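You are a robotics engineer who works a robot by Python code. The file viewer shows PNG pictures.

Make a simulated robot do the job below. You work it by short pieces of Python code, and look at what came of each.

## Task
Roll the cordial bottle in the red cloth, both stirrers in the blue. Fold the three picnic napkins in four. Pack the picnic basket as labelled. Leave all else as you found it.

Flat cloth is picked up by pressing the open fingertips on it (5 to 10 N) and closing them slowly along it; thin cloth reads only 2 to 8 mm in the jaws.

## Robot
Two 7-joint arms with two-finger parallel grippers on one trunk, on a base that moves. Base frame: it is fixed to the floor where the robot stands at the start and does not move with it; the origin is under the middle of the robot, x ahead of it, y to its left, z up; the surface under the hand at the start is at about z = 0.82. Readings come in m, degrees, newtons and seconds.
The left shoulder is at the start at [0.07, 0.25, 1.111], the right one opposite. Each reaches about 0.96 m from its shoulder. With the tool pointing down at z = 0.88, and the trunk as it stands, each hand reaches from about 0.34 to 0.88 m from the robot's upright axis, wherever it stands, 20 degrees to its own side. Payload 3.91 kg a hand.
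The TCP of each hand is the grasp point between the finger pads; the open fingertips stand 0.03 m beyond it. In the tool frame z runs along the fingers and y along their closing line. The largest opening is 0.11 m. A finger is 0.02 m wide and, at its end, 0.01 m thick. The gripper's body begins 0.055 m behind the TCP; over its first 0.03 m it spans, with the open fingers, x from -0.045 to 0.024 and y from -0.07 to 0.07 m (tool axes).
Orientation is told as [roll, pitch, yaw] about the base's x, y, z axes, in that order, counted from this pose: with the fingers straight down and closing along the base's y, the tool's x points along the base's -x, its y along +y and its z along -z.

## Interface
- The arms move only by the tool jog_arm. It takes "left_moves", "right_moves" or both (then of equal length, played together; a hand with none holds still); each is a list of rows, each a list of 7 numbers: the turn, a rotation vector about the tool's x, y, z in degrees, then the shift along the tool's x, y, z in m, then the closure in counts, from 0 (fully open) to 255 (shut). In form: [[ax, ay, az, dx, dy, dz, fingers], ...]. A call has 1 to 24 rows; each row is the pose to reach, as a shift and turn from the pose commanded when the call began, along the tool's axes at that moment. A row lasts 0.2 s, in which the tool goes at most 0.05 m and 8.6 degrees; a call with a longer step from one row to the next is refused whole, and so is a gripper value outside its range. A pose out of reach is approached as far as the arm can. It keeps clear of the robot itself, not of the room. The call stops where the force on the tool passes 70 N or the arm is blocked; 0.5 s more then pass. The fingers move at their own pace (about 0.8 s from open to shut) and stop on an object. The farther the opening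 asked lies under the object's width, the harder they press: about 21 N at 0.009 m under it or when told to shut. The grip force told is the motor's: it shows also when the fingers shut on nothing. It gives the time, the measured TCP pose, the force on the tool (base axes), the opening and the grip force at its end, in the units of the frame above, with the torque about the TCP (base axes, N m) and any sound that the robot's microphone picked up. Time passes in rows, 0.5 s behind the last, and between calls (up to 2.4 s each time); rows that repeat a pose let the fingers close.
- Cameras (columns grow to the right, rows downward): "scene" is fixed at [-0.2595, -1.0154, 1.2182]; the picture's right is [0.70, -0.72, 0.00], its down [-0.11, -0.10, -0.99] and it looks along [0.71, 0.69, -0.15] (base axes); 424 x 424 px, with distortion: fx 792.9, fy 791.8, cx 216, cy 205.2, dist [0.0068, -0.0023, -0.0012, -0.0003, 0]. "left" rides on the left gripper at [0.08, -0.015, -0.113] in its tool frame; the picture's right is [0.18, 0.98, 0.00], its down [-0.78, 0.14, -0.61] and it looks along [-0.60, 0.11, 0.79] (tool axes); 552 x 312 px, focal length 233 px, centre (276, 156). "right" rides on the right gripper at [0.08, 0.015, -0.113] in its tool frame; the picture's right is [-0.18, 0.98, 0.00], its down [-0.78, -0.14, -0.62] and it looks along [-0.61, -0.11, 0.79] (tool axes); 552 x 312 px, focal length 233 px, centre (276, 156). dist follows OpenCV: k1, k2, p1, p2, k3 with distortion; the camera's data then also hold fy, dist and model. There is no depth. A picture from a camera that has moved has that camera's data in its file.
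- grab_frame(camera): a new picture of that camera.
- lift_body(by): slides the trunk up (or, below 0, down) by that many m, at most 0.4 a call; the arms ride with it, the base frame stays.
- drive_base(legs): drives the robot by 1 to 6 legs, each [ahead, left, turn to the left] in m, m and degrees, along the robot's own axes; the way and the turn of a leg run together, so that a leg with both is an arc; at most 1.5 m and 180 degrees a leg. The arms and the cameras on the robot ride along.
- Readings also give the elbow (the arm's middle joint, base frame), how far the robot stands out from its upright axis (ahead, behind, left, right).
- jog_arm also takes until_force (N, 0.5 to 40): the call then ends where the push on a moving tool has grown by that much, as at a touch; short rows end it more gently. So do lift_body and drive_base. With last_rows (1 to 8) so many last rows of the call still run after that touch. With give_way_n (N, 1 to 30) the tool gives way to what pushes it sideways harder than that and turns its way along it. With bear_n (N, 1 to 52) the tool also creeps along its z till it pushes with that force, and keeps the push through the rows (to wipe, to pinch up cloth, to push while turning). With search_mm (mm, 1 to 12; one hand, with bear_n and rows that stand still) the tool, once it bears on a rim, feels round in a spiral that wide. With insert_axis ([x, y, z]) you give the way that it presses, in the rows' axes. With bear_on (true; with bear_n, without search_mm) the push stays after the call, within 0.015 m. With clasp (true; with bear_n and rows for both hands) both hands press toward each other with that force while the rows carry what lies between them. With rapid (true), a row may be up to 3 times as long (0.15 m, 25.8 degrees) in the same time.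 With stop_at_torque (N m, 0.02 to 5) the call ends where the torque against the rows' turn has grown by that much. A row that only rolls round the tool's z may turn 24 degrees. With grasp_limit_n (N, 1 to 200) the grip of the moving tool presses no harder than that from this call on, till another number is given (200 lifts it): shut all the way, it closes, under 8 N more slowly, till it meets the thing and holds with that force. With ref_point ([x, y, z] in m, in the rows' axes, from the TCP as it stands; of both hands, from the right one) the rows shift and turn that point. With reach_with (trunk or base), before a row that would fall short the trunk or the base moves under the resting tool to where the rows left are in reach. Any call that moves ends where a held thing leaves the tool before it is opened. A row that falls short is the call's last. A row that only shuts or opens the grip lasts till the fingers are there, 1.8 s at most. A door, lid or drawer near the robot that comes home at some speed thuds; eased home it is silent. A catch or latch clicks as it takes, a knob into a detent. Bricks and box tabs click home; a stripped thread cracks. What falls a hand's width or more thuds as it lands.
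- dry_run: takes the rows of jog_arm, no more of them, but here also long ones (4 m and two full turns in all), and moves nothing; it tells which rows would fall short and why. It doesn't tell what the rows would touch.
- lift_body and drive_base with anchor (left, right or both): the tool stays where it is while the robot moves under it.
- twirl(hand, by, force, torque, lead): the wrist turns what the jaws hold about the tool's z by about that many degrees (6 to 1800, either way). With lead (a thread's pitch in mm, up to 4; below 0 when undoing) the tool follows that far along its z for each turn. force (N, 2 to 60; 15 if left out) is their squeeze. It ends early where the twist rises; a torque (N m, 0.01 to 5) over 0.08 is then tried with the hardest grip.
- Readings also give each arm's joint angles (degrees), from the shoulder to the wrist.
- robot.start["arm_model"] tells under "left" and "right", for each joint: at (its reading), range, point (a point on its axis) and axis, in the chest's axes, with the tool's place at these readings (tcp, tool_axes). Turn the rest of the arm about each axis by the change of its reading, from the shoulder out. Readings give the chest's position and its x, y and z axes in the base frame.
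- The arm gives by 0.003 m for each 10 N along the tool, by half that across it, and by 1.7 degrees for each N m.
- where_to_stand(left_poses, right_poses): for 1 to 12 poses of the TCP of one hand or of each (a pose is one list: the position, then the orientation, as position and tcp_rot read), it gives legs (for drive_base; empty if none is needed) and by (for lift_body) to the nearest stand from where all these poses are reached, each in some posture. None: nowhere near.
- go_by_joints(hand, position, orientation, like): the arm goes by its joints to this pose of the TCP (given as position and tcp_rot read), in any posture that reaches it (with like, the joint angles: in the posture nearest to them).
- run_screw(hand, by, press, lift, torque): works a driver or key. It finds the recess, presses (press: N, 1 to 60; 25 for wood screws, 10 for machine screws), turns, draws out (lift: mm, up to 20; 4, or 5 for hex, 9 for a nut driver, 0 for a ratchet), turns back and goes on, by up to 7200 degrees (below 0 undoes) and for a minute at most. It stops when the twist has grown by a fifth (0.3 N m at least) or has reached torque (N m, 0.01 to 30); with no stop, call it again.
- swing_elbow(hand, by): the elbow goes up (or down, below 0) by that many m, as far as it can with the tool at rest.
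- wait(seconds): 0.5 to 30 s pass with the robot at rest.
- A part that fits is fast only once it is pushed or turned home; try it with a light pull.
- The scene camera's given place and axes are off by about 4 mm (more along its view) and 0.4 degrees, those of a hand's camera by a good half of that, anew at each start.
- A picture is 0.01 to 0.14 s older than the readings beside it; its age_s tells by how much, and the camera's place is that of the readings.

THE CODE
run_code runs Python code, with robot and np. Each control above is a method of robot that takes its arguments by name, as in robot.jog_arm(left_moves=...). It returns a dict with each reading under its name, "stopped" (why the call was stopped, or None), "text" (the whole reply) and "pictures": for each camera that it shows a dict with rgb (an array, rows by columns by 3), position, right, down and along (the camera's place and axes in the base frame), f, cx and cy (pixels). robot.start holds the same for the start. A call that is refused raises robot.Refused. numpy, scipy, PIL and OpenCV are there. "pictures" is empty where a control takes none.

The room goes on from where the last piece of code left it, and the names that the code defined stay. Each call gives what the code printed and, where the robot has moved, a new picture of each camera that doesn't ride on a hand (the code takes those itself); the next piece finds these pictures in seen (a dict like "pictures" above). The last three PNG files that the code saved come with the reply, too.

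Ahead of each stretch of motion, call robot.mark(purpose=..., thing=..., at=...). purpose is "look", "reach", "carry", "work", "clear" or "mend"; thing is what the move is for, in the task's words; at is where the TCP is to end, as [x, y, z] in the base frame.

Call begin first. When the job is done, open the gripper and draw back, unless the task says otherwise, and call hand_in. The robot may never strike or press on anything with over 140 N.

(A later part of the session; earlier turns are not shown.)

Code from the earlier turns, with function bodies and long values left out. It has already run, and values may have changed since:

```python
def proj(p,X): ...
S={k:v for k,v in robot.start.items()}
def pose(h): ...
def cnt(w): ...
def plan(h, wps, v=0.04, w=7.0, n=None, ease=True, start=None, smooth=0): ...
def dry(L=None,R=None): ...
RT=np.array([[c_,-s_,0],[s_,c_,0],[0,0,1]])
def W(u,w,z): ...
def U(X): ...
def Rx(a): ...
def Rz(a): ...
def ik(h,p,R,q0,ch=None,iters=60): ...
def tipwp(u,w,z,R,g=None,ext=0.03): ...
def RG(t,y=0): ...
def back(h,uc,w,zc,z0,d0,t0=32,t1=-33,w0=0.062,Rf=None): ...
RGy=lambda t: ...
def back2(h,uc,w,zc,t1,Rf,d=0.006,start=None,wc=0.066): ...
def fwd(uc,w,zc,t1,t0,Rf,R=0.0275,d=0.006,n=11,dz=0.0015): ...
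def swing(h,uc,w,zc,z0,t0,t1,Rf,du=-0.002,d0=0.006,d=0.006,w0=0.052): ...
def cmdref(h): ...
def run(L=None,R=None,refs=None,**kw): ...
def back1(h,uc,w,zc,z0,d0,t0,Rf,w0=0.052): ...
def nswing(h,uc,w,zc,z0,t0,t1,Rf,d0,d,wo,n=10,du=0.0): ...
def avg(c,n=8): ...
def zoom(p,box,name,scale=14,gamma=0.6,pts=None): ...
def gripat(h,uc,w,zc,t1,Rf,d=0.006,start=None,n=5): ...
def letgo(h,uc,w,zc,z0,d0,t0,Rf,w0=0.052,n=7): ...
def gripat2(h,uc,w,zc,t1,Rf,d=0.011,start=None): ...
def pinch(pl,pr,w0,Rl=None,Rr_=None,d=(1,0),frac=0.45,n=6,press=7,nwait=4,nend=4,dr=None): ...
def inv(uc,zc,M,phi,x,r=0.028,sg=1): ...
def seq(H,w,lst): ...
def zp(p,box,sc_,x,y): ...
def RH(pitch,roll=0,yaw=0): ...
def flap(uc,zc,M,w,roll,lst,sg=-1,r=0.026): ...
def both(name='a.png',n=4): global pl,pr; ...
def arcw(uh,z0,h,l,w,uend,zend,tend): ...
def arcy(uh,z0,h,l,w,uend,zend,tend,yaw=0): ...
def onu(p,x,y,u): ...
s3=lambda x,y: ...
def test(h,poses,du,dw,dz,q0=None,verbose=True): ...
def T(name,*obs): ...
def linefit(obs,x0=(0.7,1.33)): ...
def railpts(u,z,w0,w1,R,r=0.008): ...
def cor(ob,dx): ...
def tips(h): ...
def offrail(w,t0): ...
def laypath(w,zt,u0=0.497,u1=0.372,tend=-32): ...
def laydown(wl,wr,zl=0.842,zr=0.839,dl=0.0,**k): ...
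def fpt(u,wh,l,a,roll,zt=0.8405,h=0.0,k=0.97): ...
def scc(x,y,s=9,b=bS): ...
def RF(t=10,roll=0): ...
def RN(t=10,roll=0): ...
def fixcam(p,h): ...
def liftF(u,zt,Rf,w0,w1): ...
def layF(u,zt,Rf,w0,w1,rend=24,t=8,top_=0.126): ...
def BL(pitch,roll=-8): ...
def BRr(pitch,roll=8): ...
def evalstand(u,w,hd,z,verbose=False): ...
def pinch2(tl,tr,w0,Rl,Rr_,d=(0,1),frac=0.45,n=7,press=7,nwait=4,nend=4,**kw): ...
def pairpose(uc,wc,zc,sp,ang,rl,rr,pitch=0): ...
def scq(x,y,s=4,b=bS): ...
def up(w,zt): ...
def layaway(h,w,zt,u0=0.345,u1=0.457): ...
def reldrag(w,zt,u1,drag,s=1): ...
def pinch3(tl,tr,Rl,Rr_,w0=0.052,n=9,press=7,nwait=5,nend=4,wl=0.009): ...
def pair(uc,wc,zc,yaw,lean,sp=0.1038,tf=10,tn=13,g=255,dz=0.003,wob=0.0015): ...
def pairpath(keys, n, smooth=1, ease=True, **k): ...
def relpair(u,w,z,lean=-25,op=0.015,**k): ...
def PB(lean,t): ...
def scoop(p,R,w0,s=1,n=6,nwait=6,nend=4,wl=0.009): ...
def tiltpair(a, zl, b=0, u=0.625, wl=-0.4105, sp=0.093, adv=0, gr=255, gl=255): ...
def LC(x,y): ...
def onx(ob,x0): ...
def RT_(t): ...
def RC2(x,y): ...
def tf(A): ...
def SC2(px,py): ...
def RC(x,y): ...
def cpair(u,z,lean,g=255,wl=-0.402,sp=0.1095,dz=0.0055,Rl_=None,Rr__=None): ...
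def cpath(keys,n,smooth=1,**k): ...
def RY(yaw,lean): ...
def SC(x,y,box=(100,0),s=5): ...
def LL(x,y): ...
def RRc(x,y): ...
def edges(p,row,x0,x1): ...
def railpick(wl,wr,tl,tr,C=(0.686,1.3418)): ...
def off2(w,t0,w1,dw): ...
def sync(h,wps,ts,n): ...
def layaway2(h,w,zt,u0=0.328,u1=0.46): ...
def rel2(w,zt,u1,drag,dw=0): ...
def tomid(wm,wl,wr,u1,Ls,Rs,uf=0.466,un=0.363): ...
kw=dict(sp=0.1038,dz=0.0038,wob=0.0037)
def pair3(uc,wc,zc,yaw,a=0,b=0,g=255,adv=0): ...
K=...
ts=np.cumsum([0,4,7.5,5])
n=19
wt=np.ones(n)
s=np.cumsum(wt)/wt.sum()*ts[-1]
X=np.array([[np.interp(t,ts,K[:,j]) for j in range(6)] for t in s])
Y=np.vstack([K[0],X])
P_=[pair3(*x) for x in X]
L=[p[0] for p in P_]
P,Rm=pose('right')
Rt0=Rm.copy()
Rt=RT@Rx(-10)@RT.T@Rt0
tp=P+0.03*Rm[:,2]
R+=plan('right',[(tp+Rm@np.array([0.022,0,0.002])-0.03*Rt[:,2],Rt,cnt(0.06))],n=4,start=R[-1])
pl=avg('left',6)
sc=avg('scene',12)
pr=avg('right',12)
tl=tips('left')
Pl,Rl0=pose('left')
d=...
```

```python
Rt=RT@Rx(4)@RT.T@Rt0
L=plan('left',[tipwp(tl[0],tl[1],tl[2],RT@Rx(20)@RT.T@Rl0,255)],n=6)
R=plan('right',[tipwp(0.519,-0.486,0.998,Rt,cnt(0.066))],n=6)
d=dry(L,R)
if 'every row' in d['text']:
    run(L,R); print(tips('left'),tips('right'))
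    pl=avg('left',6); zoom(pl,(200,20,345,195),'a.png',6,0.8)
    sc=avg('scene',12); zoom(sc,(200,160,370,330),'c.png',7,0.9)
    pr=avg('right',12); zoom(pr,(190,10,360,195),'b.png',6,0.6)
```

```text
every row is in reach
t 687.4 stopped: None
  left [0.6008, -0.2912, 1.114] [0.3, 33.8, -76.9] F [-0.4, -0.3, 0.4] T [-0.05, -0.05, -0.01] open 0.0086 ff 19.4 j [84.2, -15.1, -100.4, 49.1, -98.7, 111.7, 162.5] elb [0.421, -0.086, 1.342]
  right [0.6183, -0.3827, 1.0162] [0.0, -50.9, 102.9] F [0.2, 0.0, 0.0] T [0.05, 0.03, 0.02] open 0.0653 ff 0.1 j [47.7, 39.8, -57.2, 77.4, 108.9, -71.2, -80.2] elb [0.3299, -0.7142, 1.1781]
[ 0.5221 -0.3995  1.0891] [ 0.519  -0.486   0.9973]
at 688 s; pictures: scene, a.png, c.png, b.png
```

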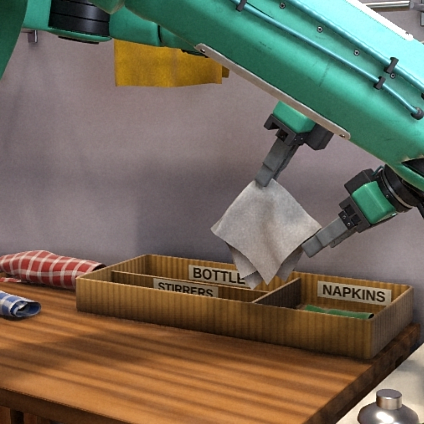

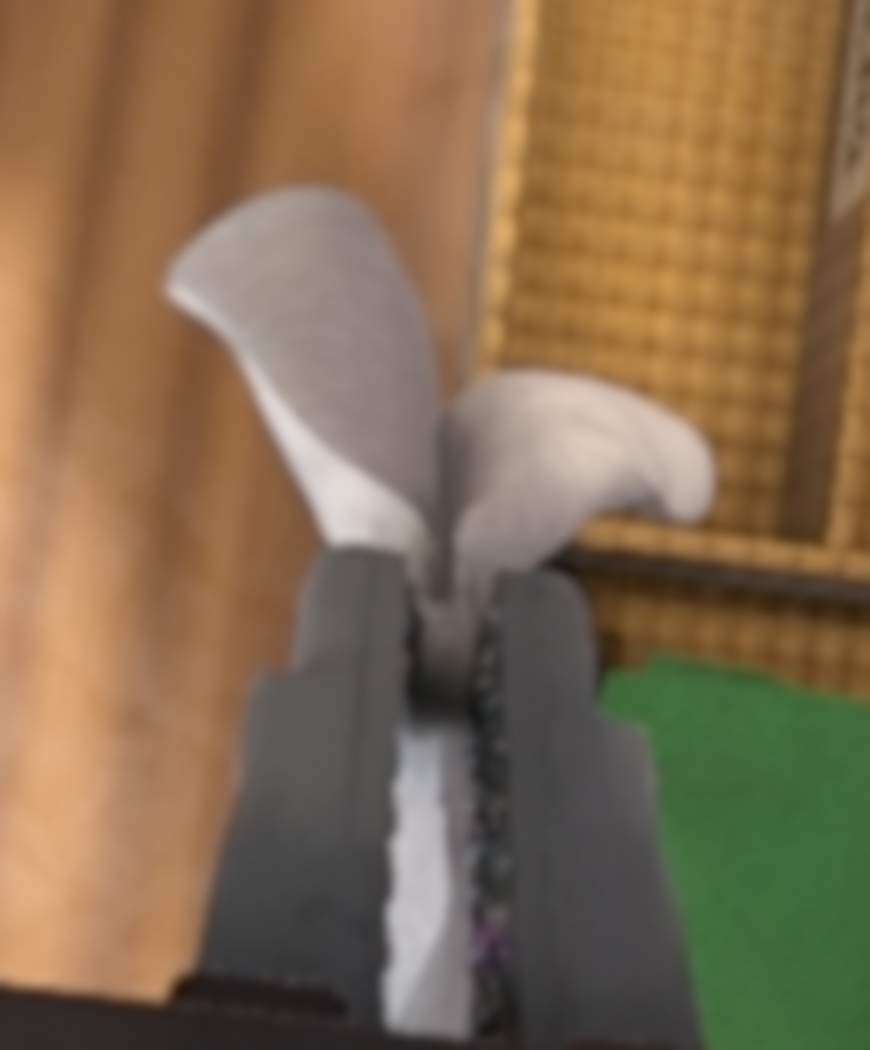

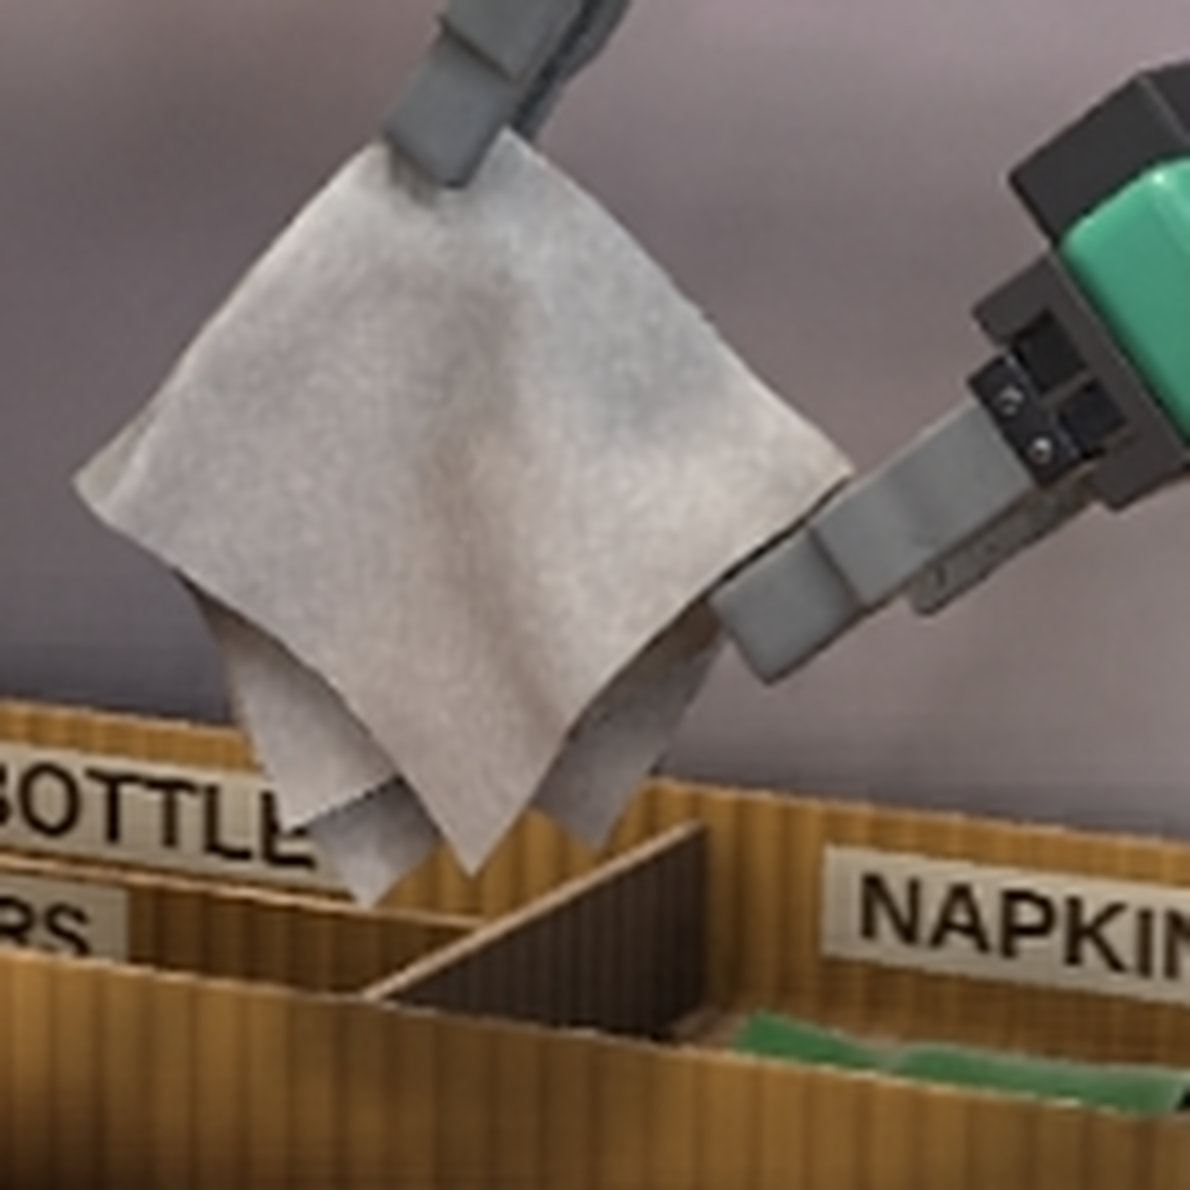

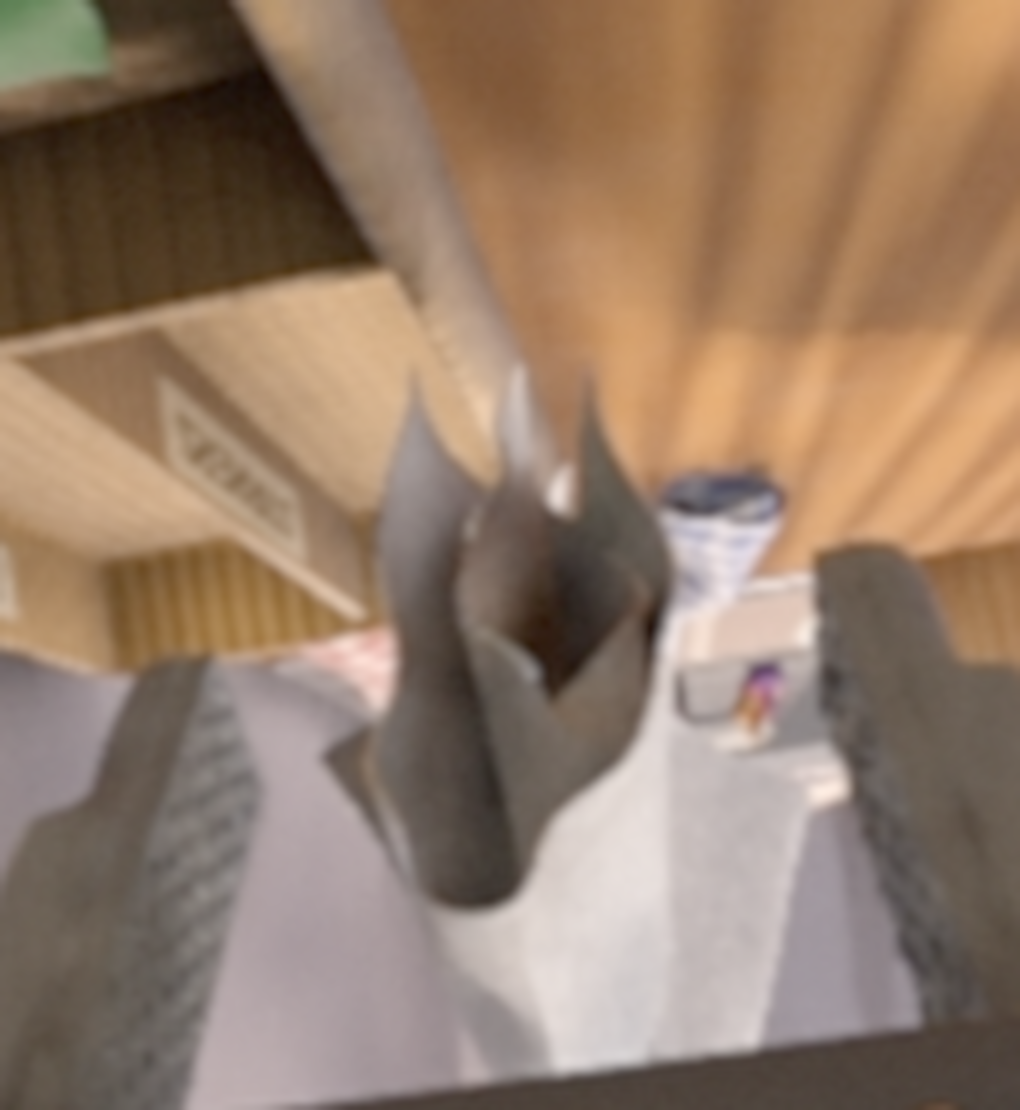

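```python
qr_prev=fixcam(pr,'right')
Rt=RT@Rx(8)@RT.T@Rt0
L=plan('left',[tipwp(tl[0],tl[1],tl[2],RT@Rx(-14)@RT.T@Rl0,255)],n=8)
R=plan('right',[tipwp(0.519,-0.503,1.005,Rt,cnt(0.06)),tipwp(0.519,-0.507,1.014,Rt,cnt(0.04))],n=8)
d=dry(L,R)
if 'every row' in d['text']:
    run(L,R); print(tips('left'),tips('right'))
    sc=avg('scene',16); zoom(sc,(270,190,350,290),'c.png',12,0.9)
    pr=avg('right',16); zoom(pr,(210,30,340,175),'b.png',8,0.6)
```

```text
every row is in reach
t 690.0 stopped: None
  left [0.5957, -0.2754, 1.1193] [0.2, -0.3, -77.3] F [0.1, 0.0, 0.2] T [0.01, 0.0, 0.01] open 0.0086 ff 19.9 j [81.1, 5.9, -88.2, 77.2, -99.2, 88.5, 169.9] elb [0.4269, 0.06, 1.3221]
  right [0.6238, -0.4043, 1.0309] [0.0, -55.5, 103.0] F [0.7, 0.0, 0.0] T [0.05, 0.07, 0.07] open 0.0399 ff 0.0 j [46.8, 40.9, -53.9, 75.1, 113.8, -74.4, -84.1] elb [0.3241, -0.7199, 1.178]
[ 0.5207 -0.3998  1.0893] [ 0.5195 -0.5068  1.0139]
at 691 s; pictures: scene, c.png, b.png
```

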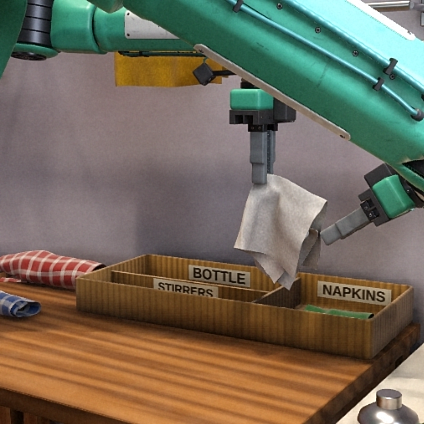

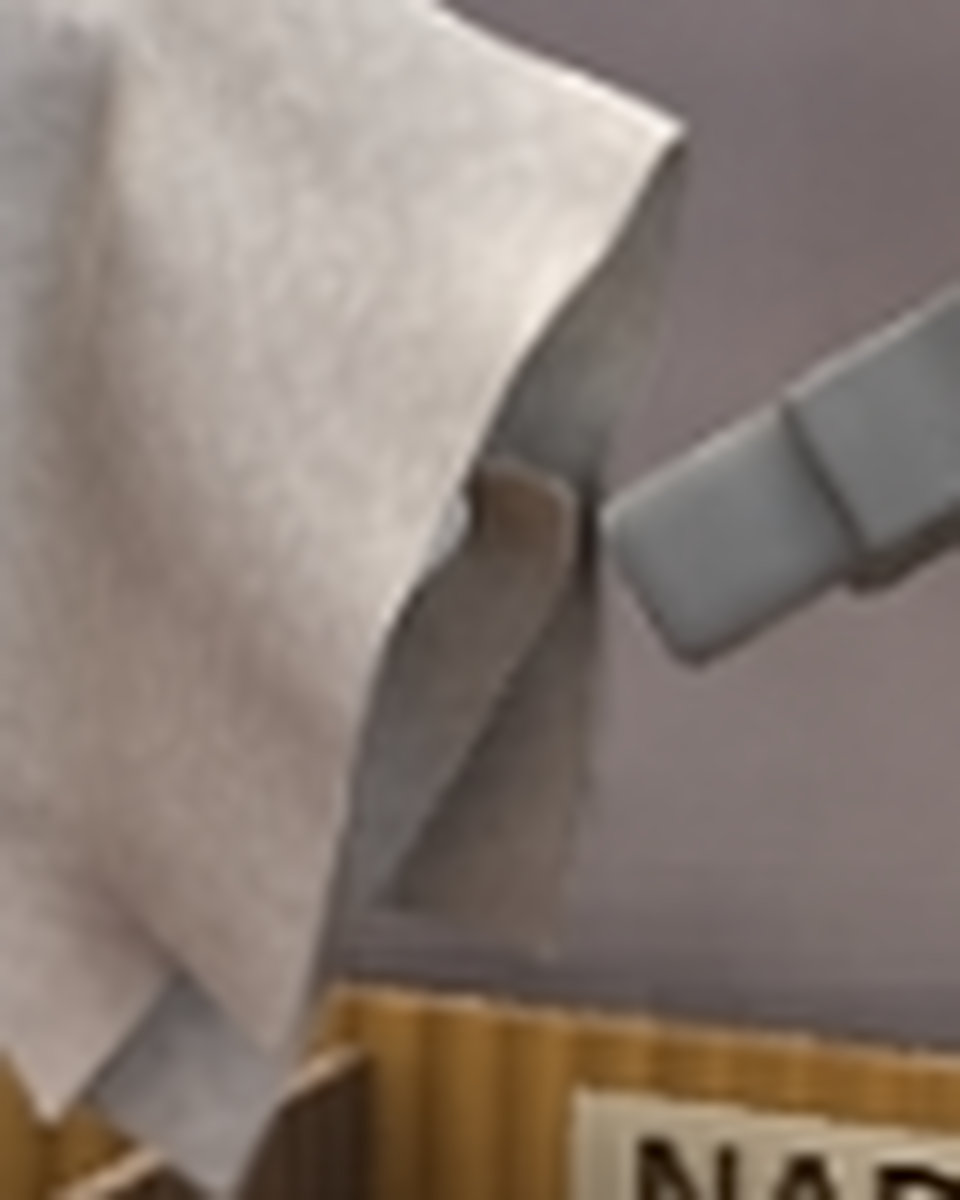

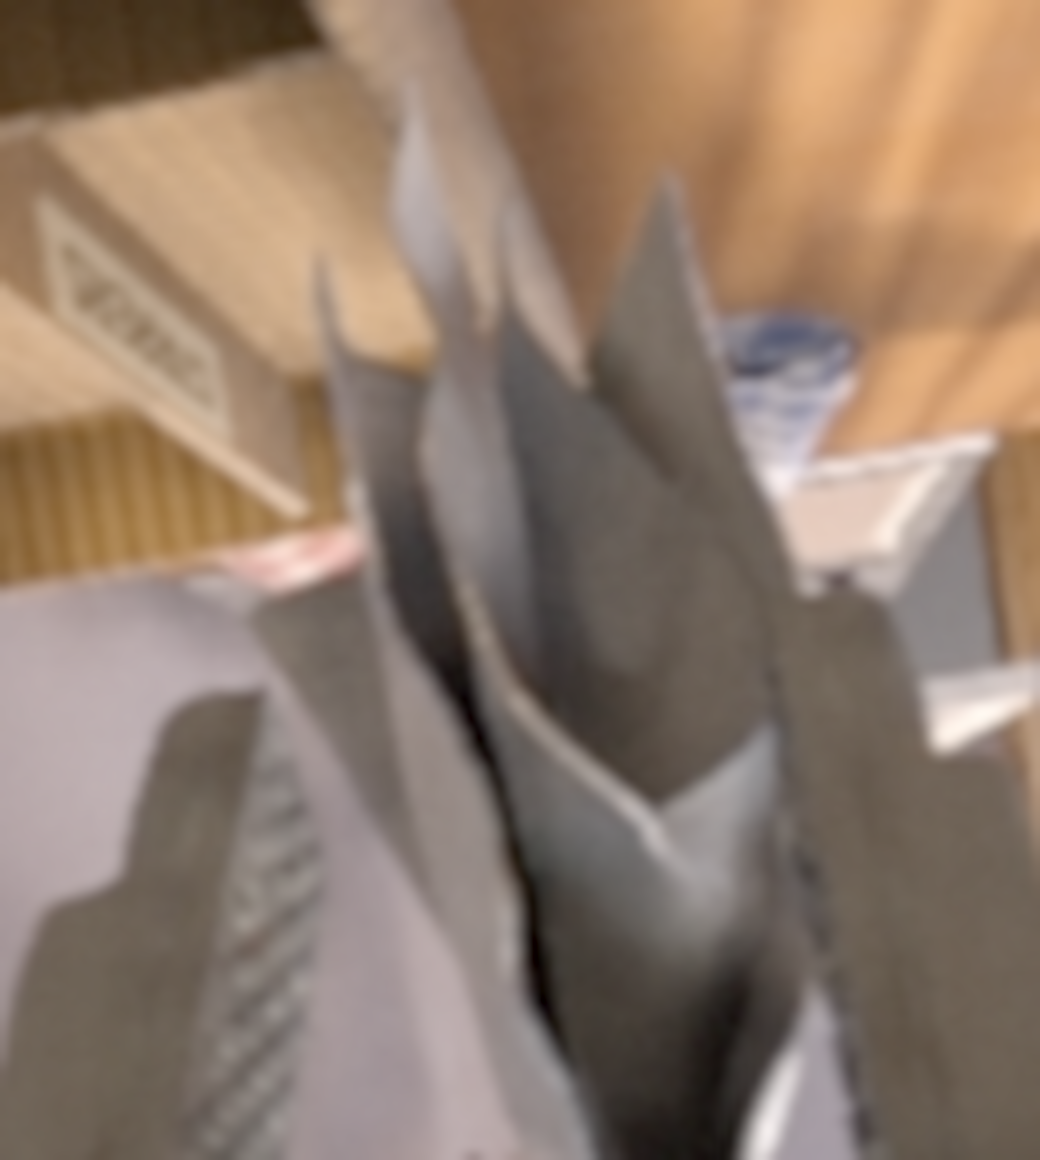

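```python
qr2=fixcam(pr,'right'); P,Rm=pose('right'); tip=P+0.03*Rm[:,2]
def RC2(x,y): return zp(qr2,(210,30),8,x,y)
off=(np.array([650,592])-np.mean([(proj(sc,tip+x*Rm[:,0]+0.029*Rm[:,1])+0.5-np.array([270,190]))*12 for x in(-0.01,0.01)],0))/12; print(off)
def SC2(x,y): return (sc,270+x/12-.5-off[0],190+y/12-.5-off[1])
def tf(A): return (Rm.T@(W(*A)-tip)).round(4)
for nm,a,b in[('apex',(488,462),(668,835)),('far shoulder',(570,497),(505,695)),('near shoulder',(463,505),(770,725)),('inner far lower',(560,585),(462,585)),('outer far edge',(603,470),(478,760)),('outer far edge2',(600,560),(400,630)),('outer far corner',(548,958),(320,250)),('outer near corner',(292,1075),(668,172)),('inner far corner',(232,1205),(412,75)),('inner near corner',(50,1120),(510,195)),('outer near edge',(520,370),(812,990))]:
    print(tf(T(nm,SC2(*a),RC2(*b))))
print(onu(*SC2(685,130),0.52))
```

```text
[3.2732 0.7193]
apex [ 0.5099 -0.4779  1.0229] [0. 0.]
[-0.0238  0.0094  0.0188]
far shoulder [ 0.5248 -0.4818  1.0117] [0.0051 0.0051]
[-0.0124 -0.0054  0.0219]
near shoulder [ 0.4987 -0.4801  1.0167] [0.0032 0.0032]
[-0.0175  0.0207  0.0205]
inner far lower [ 0.5276 -0.4798  1.0002] [0.0055 0.0055]
[-0.004  -0.0082  0.03  ]
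outer far edge [ 0.528  -0.4842  1.0163] [0.0035 0.0035]
[-0.0147 -0.0086  0.0172]
outer far edge2 [ 0.5342 -0.4817  1.0032] [0.0047 0.0047]
[-0.0053 -0.0148  0.0268]
outer far corner [ 0.5371 -0.4745  0.9579] [0.0006 0.0006]
[ 0.0279 -0.0177  0.0583]
outer near corner [ 0.5    -0.4589  0.9502] [0.0001 0.0001]
[0.0253 0.0193 0.0757]
inner far corner [ 0.5286 -0.4372  0.9251] [0. 0.]
[ 0.0338 -0.0095  0.1076]
inner near corner [ 0.5201 -0.417   0.9343] [0.0005 0.0005]
[ 0.0147 -0.0011  0.1191]
outer near edge [ 0.4976 -0.4876  1.0383] [0.0019 0.0019]
[-0.031   0.0218  0.0021]
[ 0.52   -0.4972  1.0619]
at 691 s; pictures: none, as the robot has not moved
```

```python
def RTT(t): return RT@Rx(t-47)@RT.T@Rt0
def hook(A,t,s,drop=0,g=None,u=0.4925):
    R_=RTT(t); tt=U(R_[:,2]); xx=U(R_[:,0]); p=np.array([u,A[0],A[1]])+s*tt+(0.01+drop)*xx; p[0]=u
    return tipwp(*p,R_,g)
A0=(-0.478,1.023)
R=plan('right',[hook(A0,70,-0.02,0.006,cnt(0.032)),hook(A0,78,-0.008,0.007,cnt(0.032))],n=6)
d=dry(None,R+[hook(A0,78,0.028,0.006,cnt(0.032))])
if 'every row' in d['text']:
    run(None,R); print(tips('right'))
    sc=avg('scene',16); zoom(sc,(270,190,350,290),'c.png',12,0.9)
    pr=avg('right',16); zoom(pr,(210,30,340,175),'b.png',8,0.6)
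```

```text
every row is in reach
t 692.5 stopped: None
  left [0.5957, -0.2749, 1.119] [0.1, -0.2, -77.3] F [0.1, 0.1, 0.3] T [0.0, 0.0, 0.01] open 0.0086 ff 20.0 j [81.0, 5.9, -88.3, 77.2, -99.2, 88.4, 169.8] elb [0.427, 0.06, 1.3231]
  right [0.5941, -0.3982, 1.0149] [-0.7, -78.3, 103.2] F [1.2, -0.2, 0.0] T [0.09, 0.04, 0.14] open 0.0327 ff 0.0 j [36.2, 37.7, -45.8, 69.8, 131.0, -77.7, -97.7] elb [0.2898, -0.7071, 1.13]
[ 0.4921 -0.4897  1.0088]
at 692 s; pictures: scene, c.png, b.png
```

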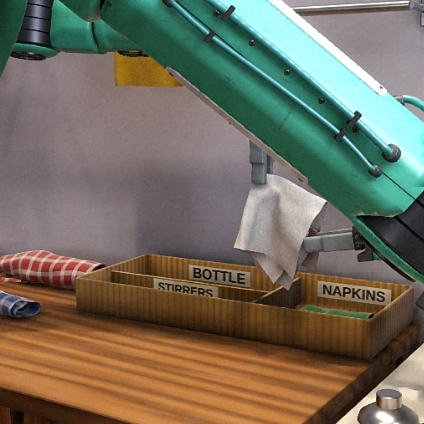

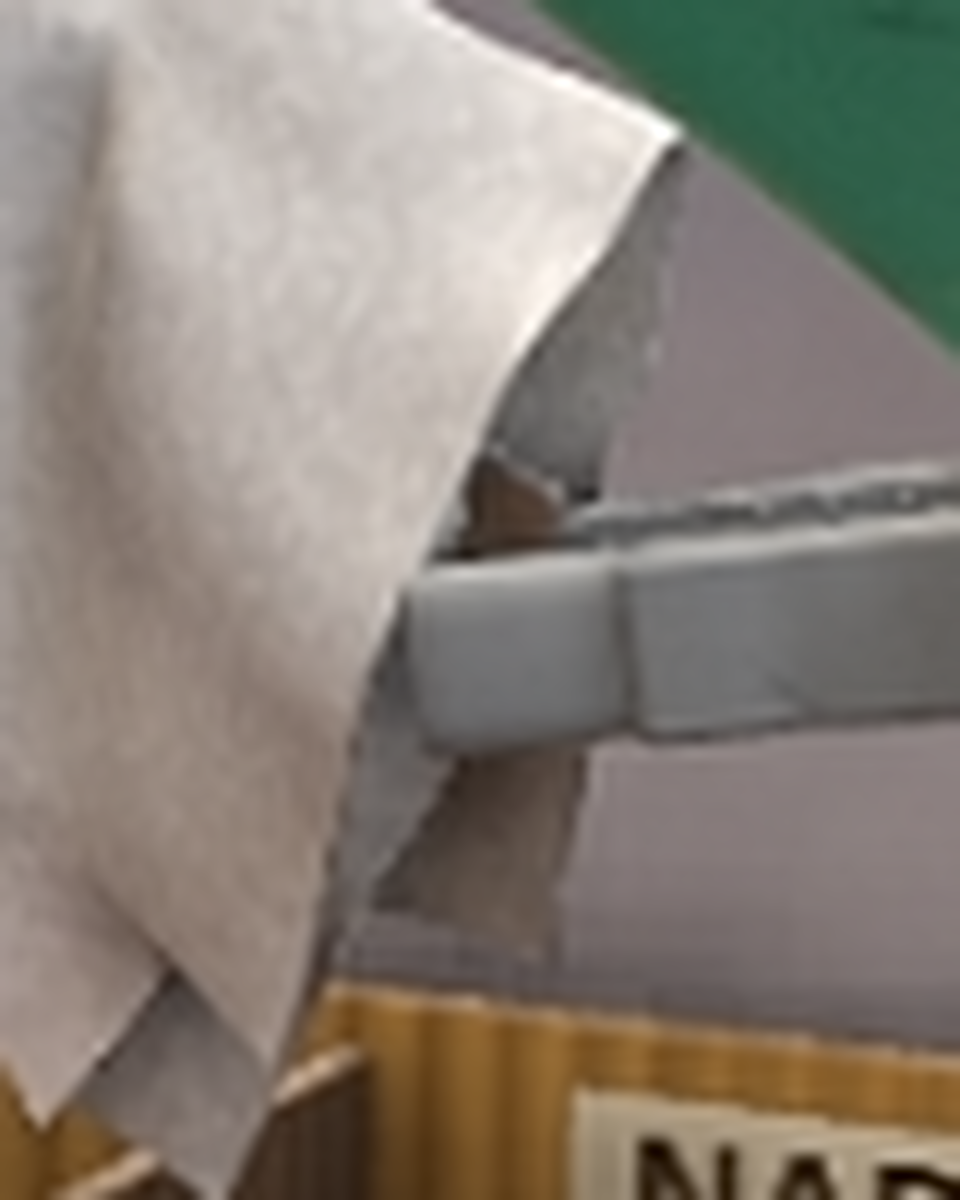

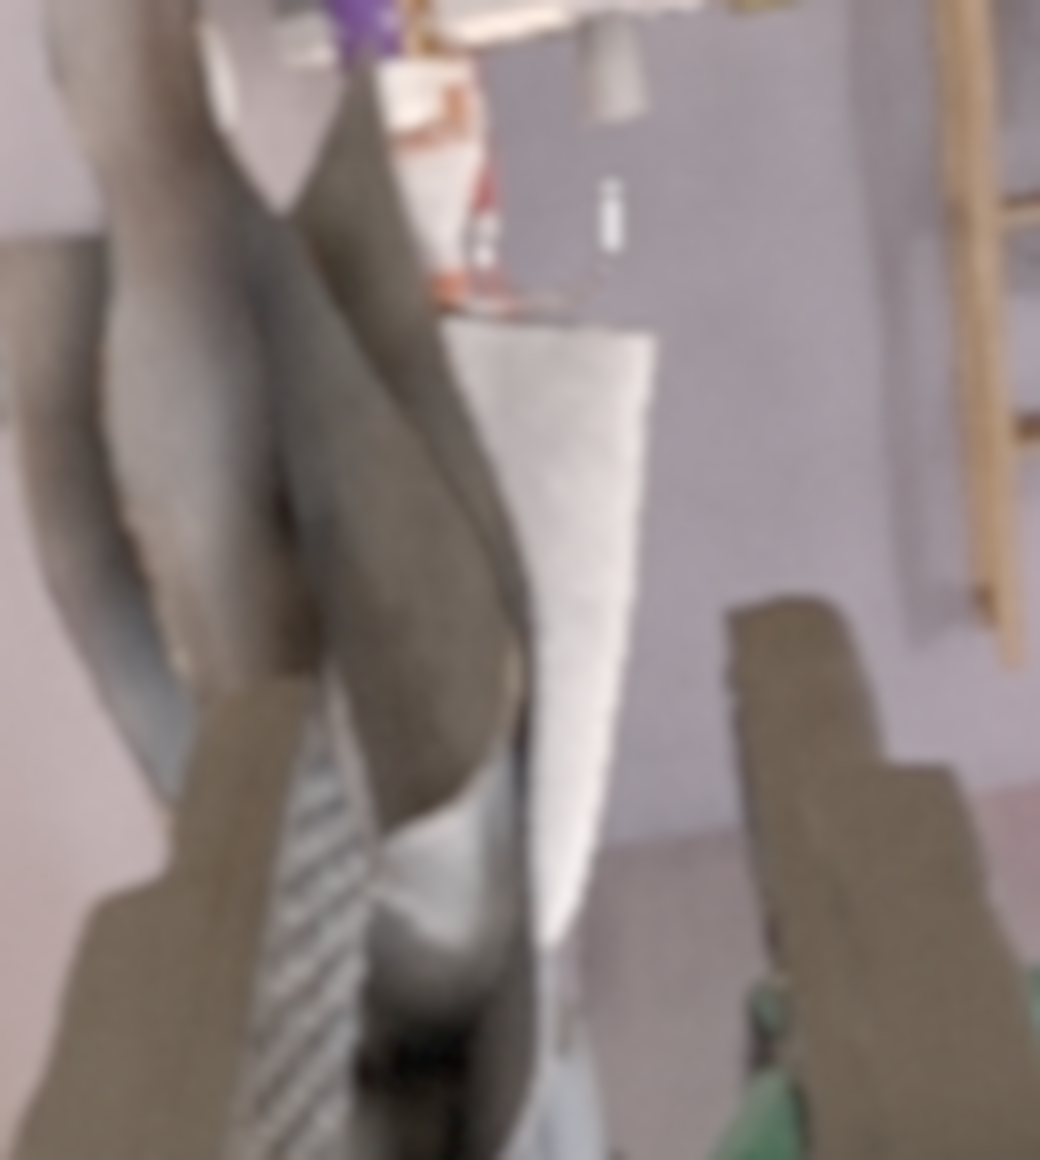

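```python
R=plan('right',[hook(A0,78,0.028,0.006,cnt(0.032),u=0.4895)],n=5)
run(None,R,quiet=True)
sc=avg('scene',8); zoom(sc,(230,170,350,300),'c.png',8,0.9)
pr=avg('right',8); zoom(pr,(190,0,350,175),'b.png',6,0.6)
Cc=np.array([-0.402,1.095]); rad=0.105
def arcA(a): return Cc+rad*np.array([-np.cos(np.radians(a)),-np.sin(np.radians(a))])
R=[]
for t in np.cumsum([0.5,1,1,1,1,1,1,1,0.7,0.3])/8.5:
    R.append(hook(arcA(43.5-40*t),78-28*t,0.028-0.006*t,0.006*max(0,1-4*t),cnt(0.032),u=0.4895+0.008*t))
L=plan('left',[tipwp(tl[0],tl[1],tl[2],RT@Rx(-20)@RT.T@Rl0,255)],n=10)
d=dry(L,R)
```

```text
every row is in reach
at 694 s; pictures: scene, c.png, b.png
```

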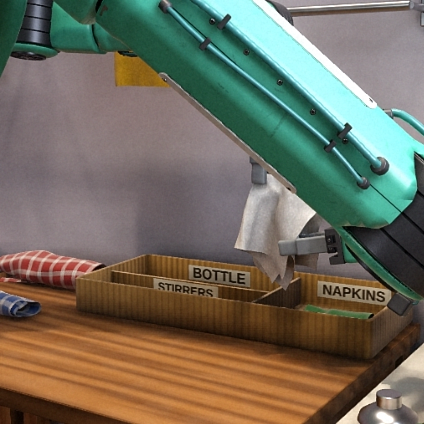

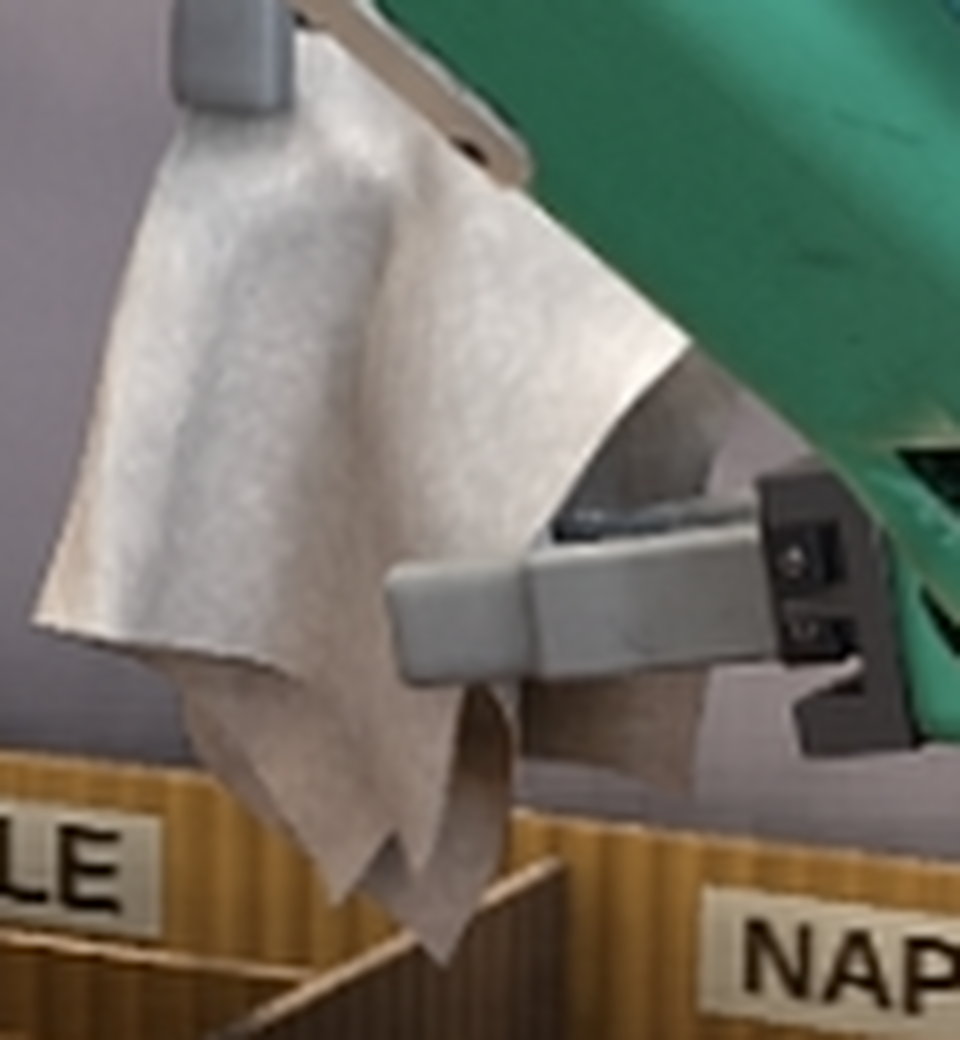

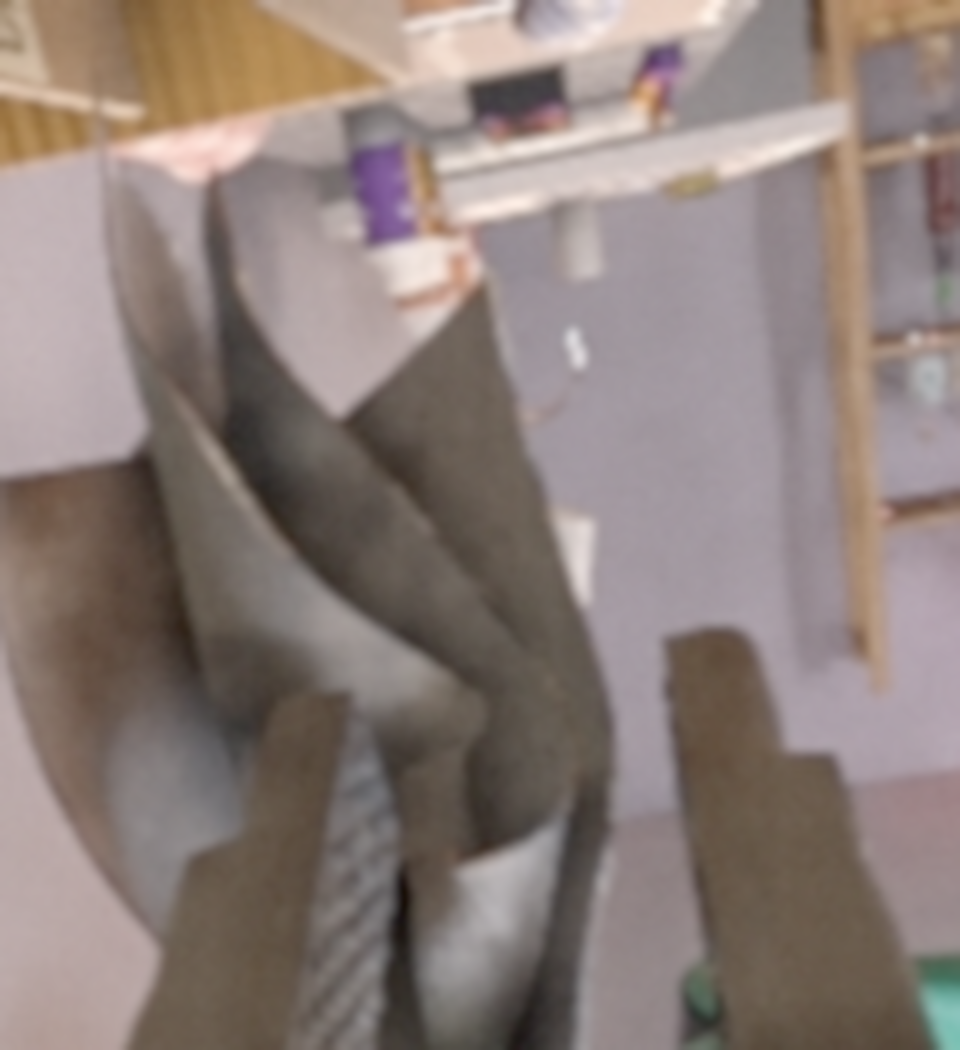

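```python
R=plan('right',[hook(A0,78,0.0,0.006,cnt(0.032),u=0.4905),hook(A0,78,-0.010,0.006,cnt(0.032),u=0.484)],n=6)
run(None,R,quiet=True); print(tips('right'))
sc=avg('scene',8); zoom(sc,(230,170,350,300),'c.png',8,0.9)
pr=avg('right',8); zoom(pr,(190,0,350,175),'b.png',6,0.6)
```

```text
[ 0.484  -0.4921  1.0101]
at 696 s; pictures: scene, c.png, b.png
```

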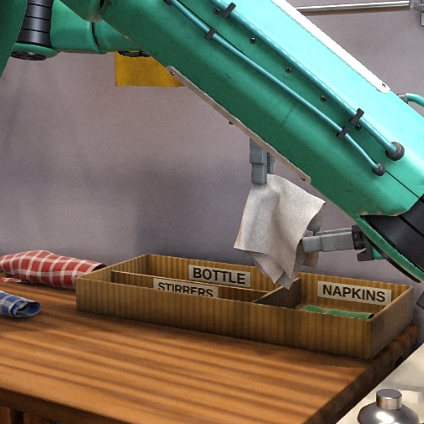

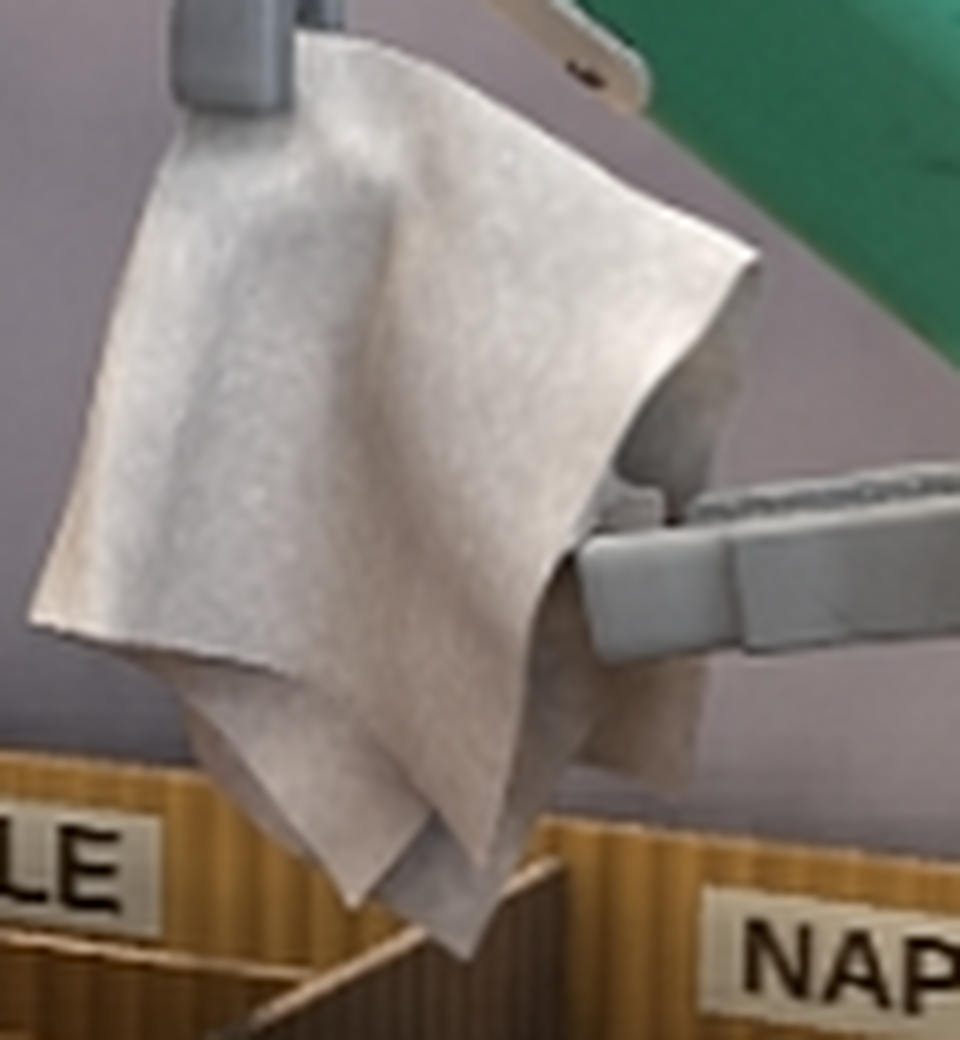

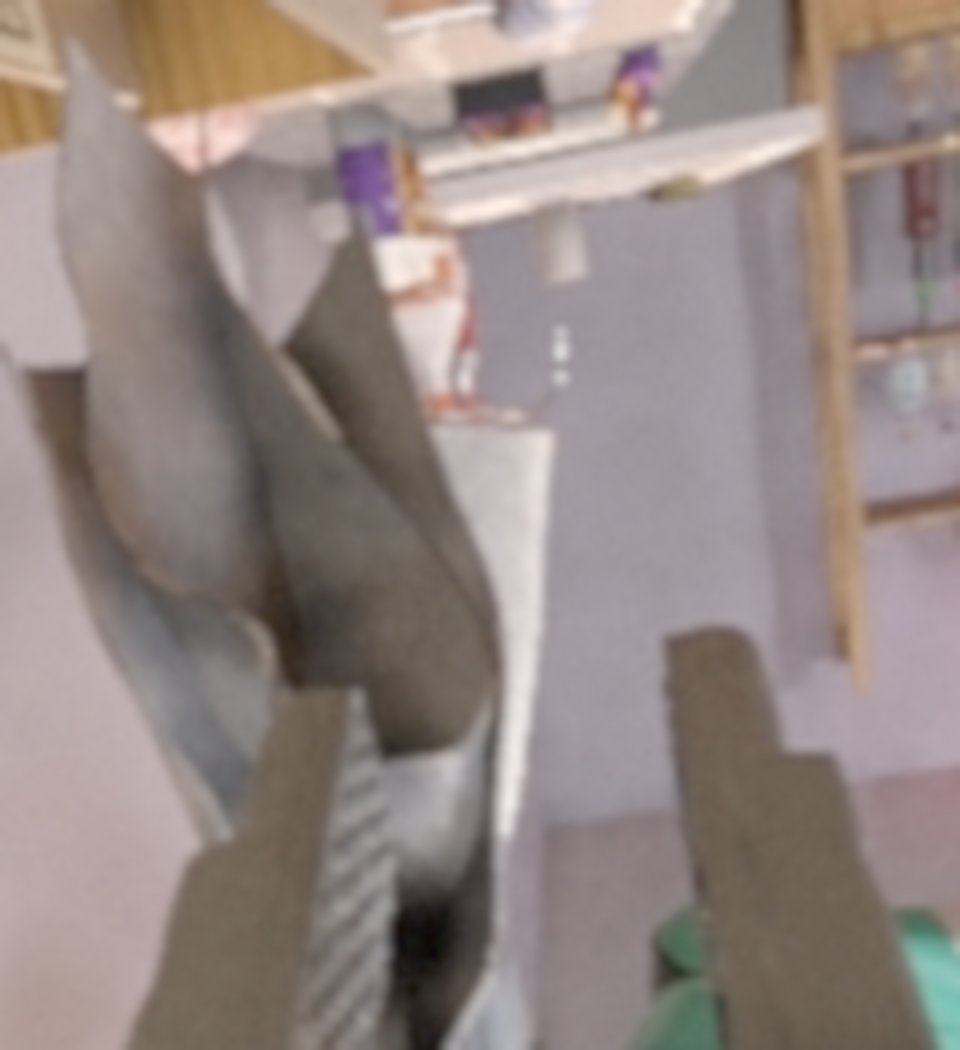

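```python
R=plan('right',[hook(A0,78,-0.004,0.007,cnt(0.032),u=0.4805),hook(A0,78,0.024,0.007,cnt(0.032),u=0.482)],n=6)
run(None,R,quiet=True); print(tips('right'))
sc=avg('scene',8); zoom(sc,(230,170,350,300),'c.png',8,0.9)
pr=avg('right',8); zoom(pr,(190,0,350,175),'b.png',6,0.6)
```

```text
[ 0.4819 -0.4579  1.0016]
at 698 s; pictures: scene, c.png, b.png
```

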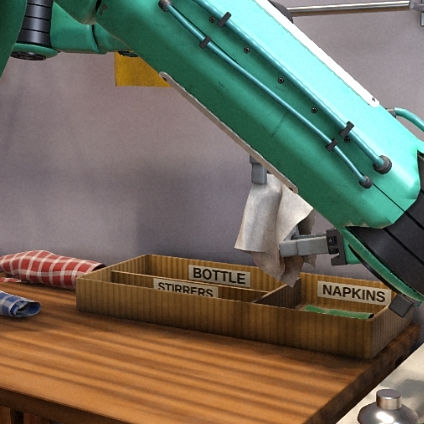

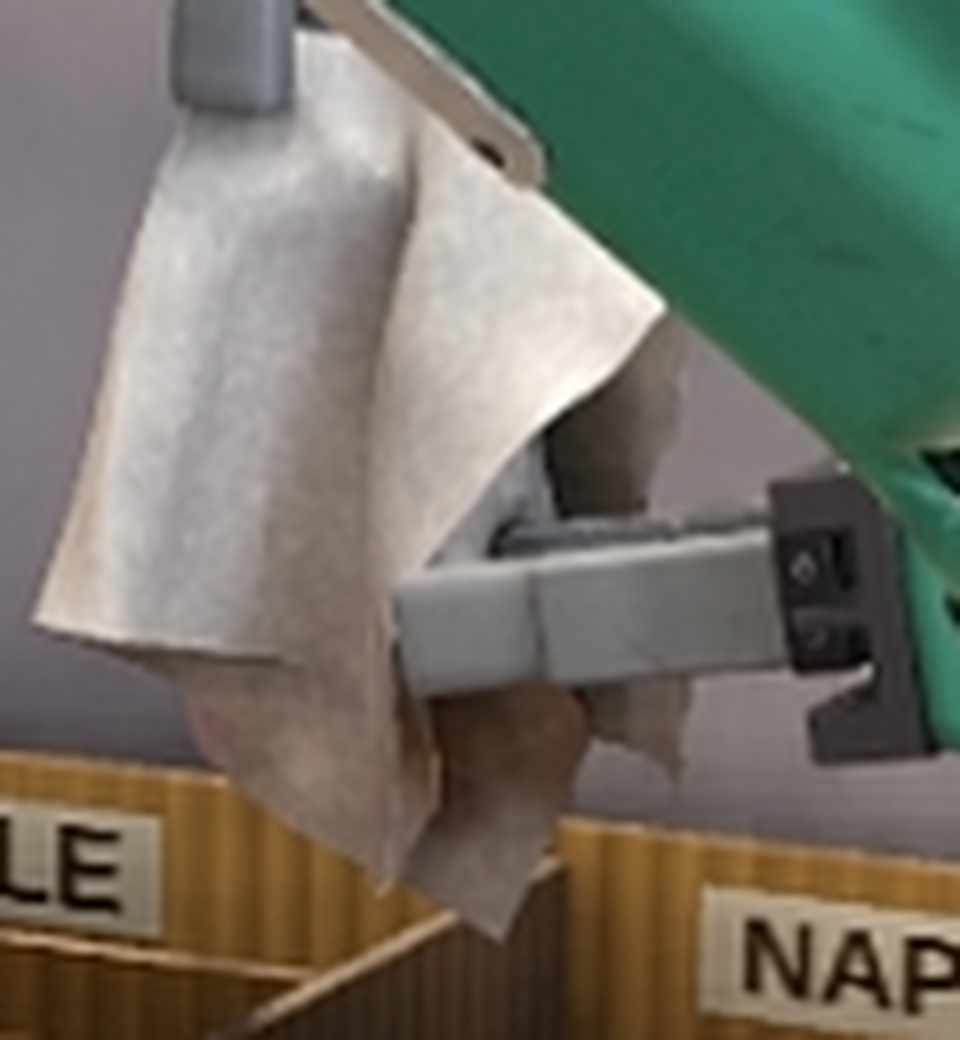

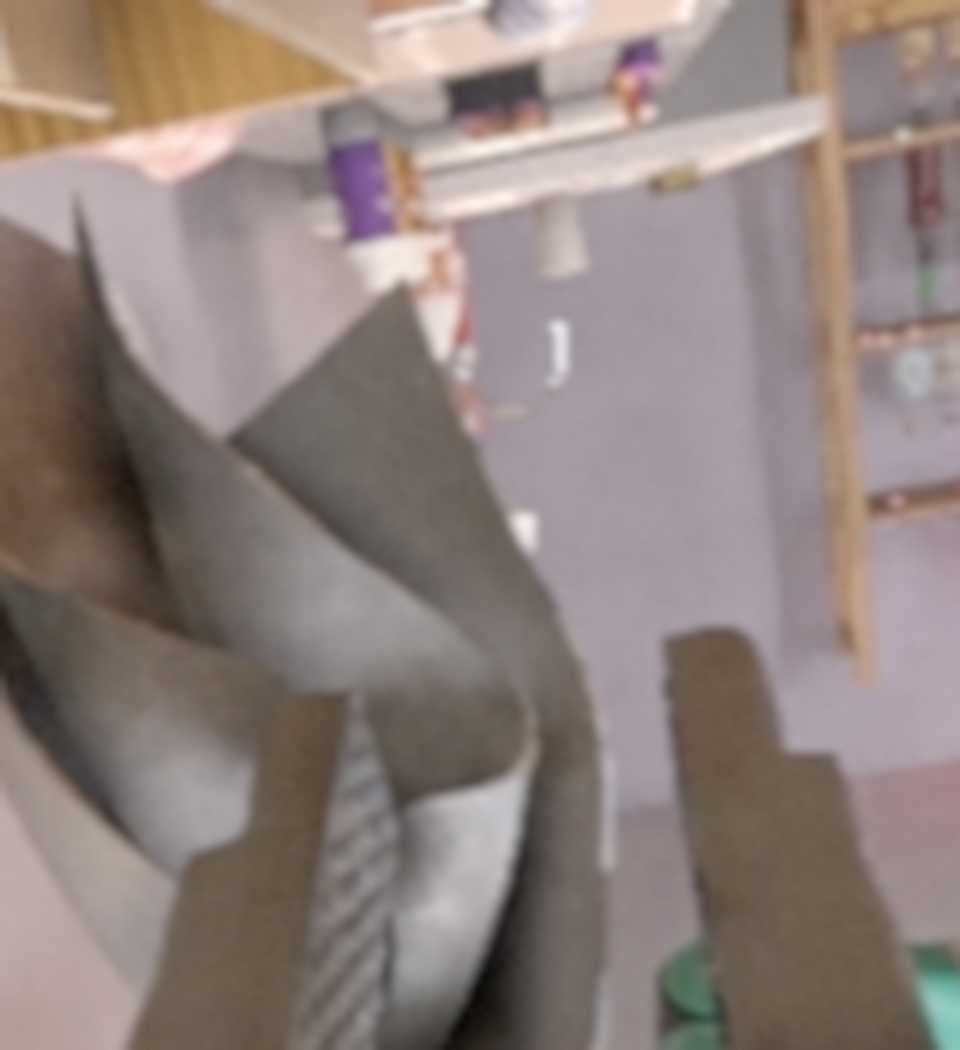

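```python
R=plan('right',[hook(A0,78,0.0,0.009,cnt(0.032),u=0.483),hook(A0,78,-0.006,0.02,cnt(0.032),u=0.484)],n=6)
run(None,R,quiet=True); print(tips('right'))
sc=avg('scene',16); zoom(sc,(270,190,350,290),'c.png',12,0.9)
pr=avg('right',16); zoom(pr,(190,0,350,195),'b.png',6,0.6)
```

```text
[ 0.4844 -0.4892  0.9948]
at 700 s; pictures: scene, c.png, b.png
```

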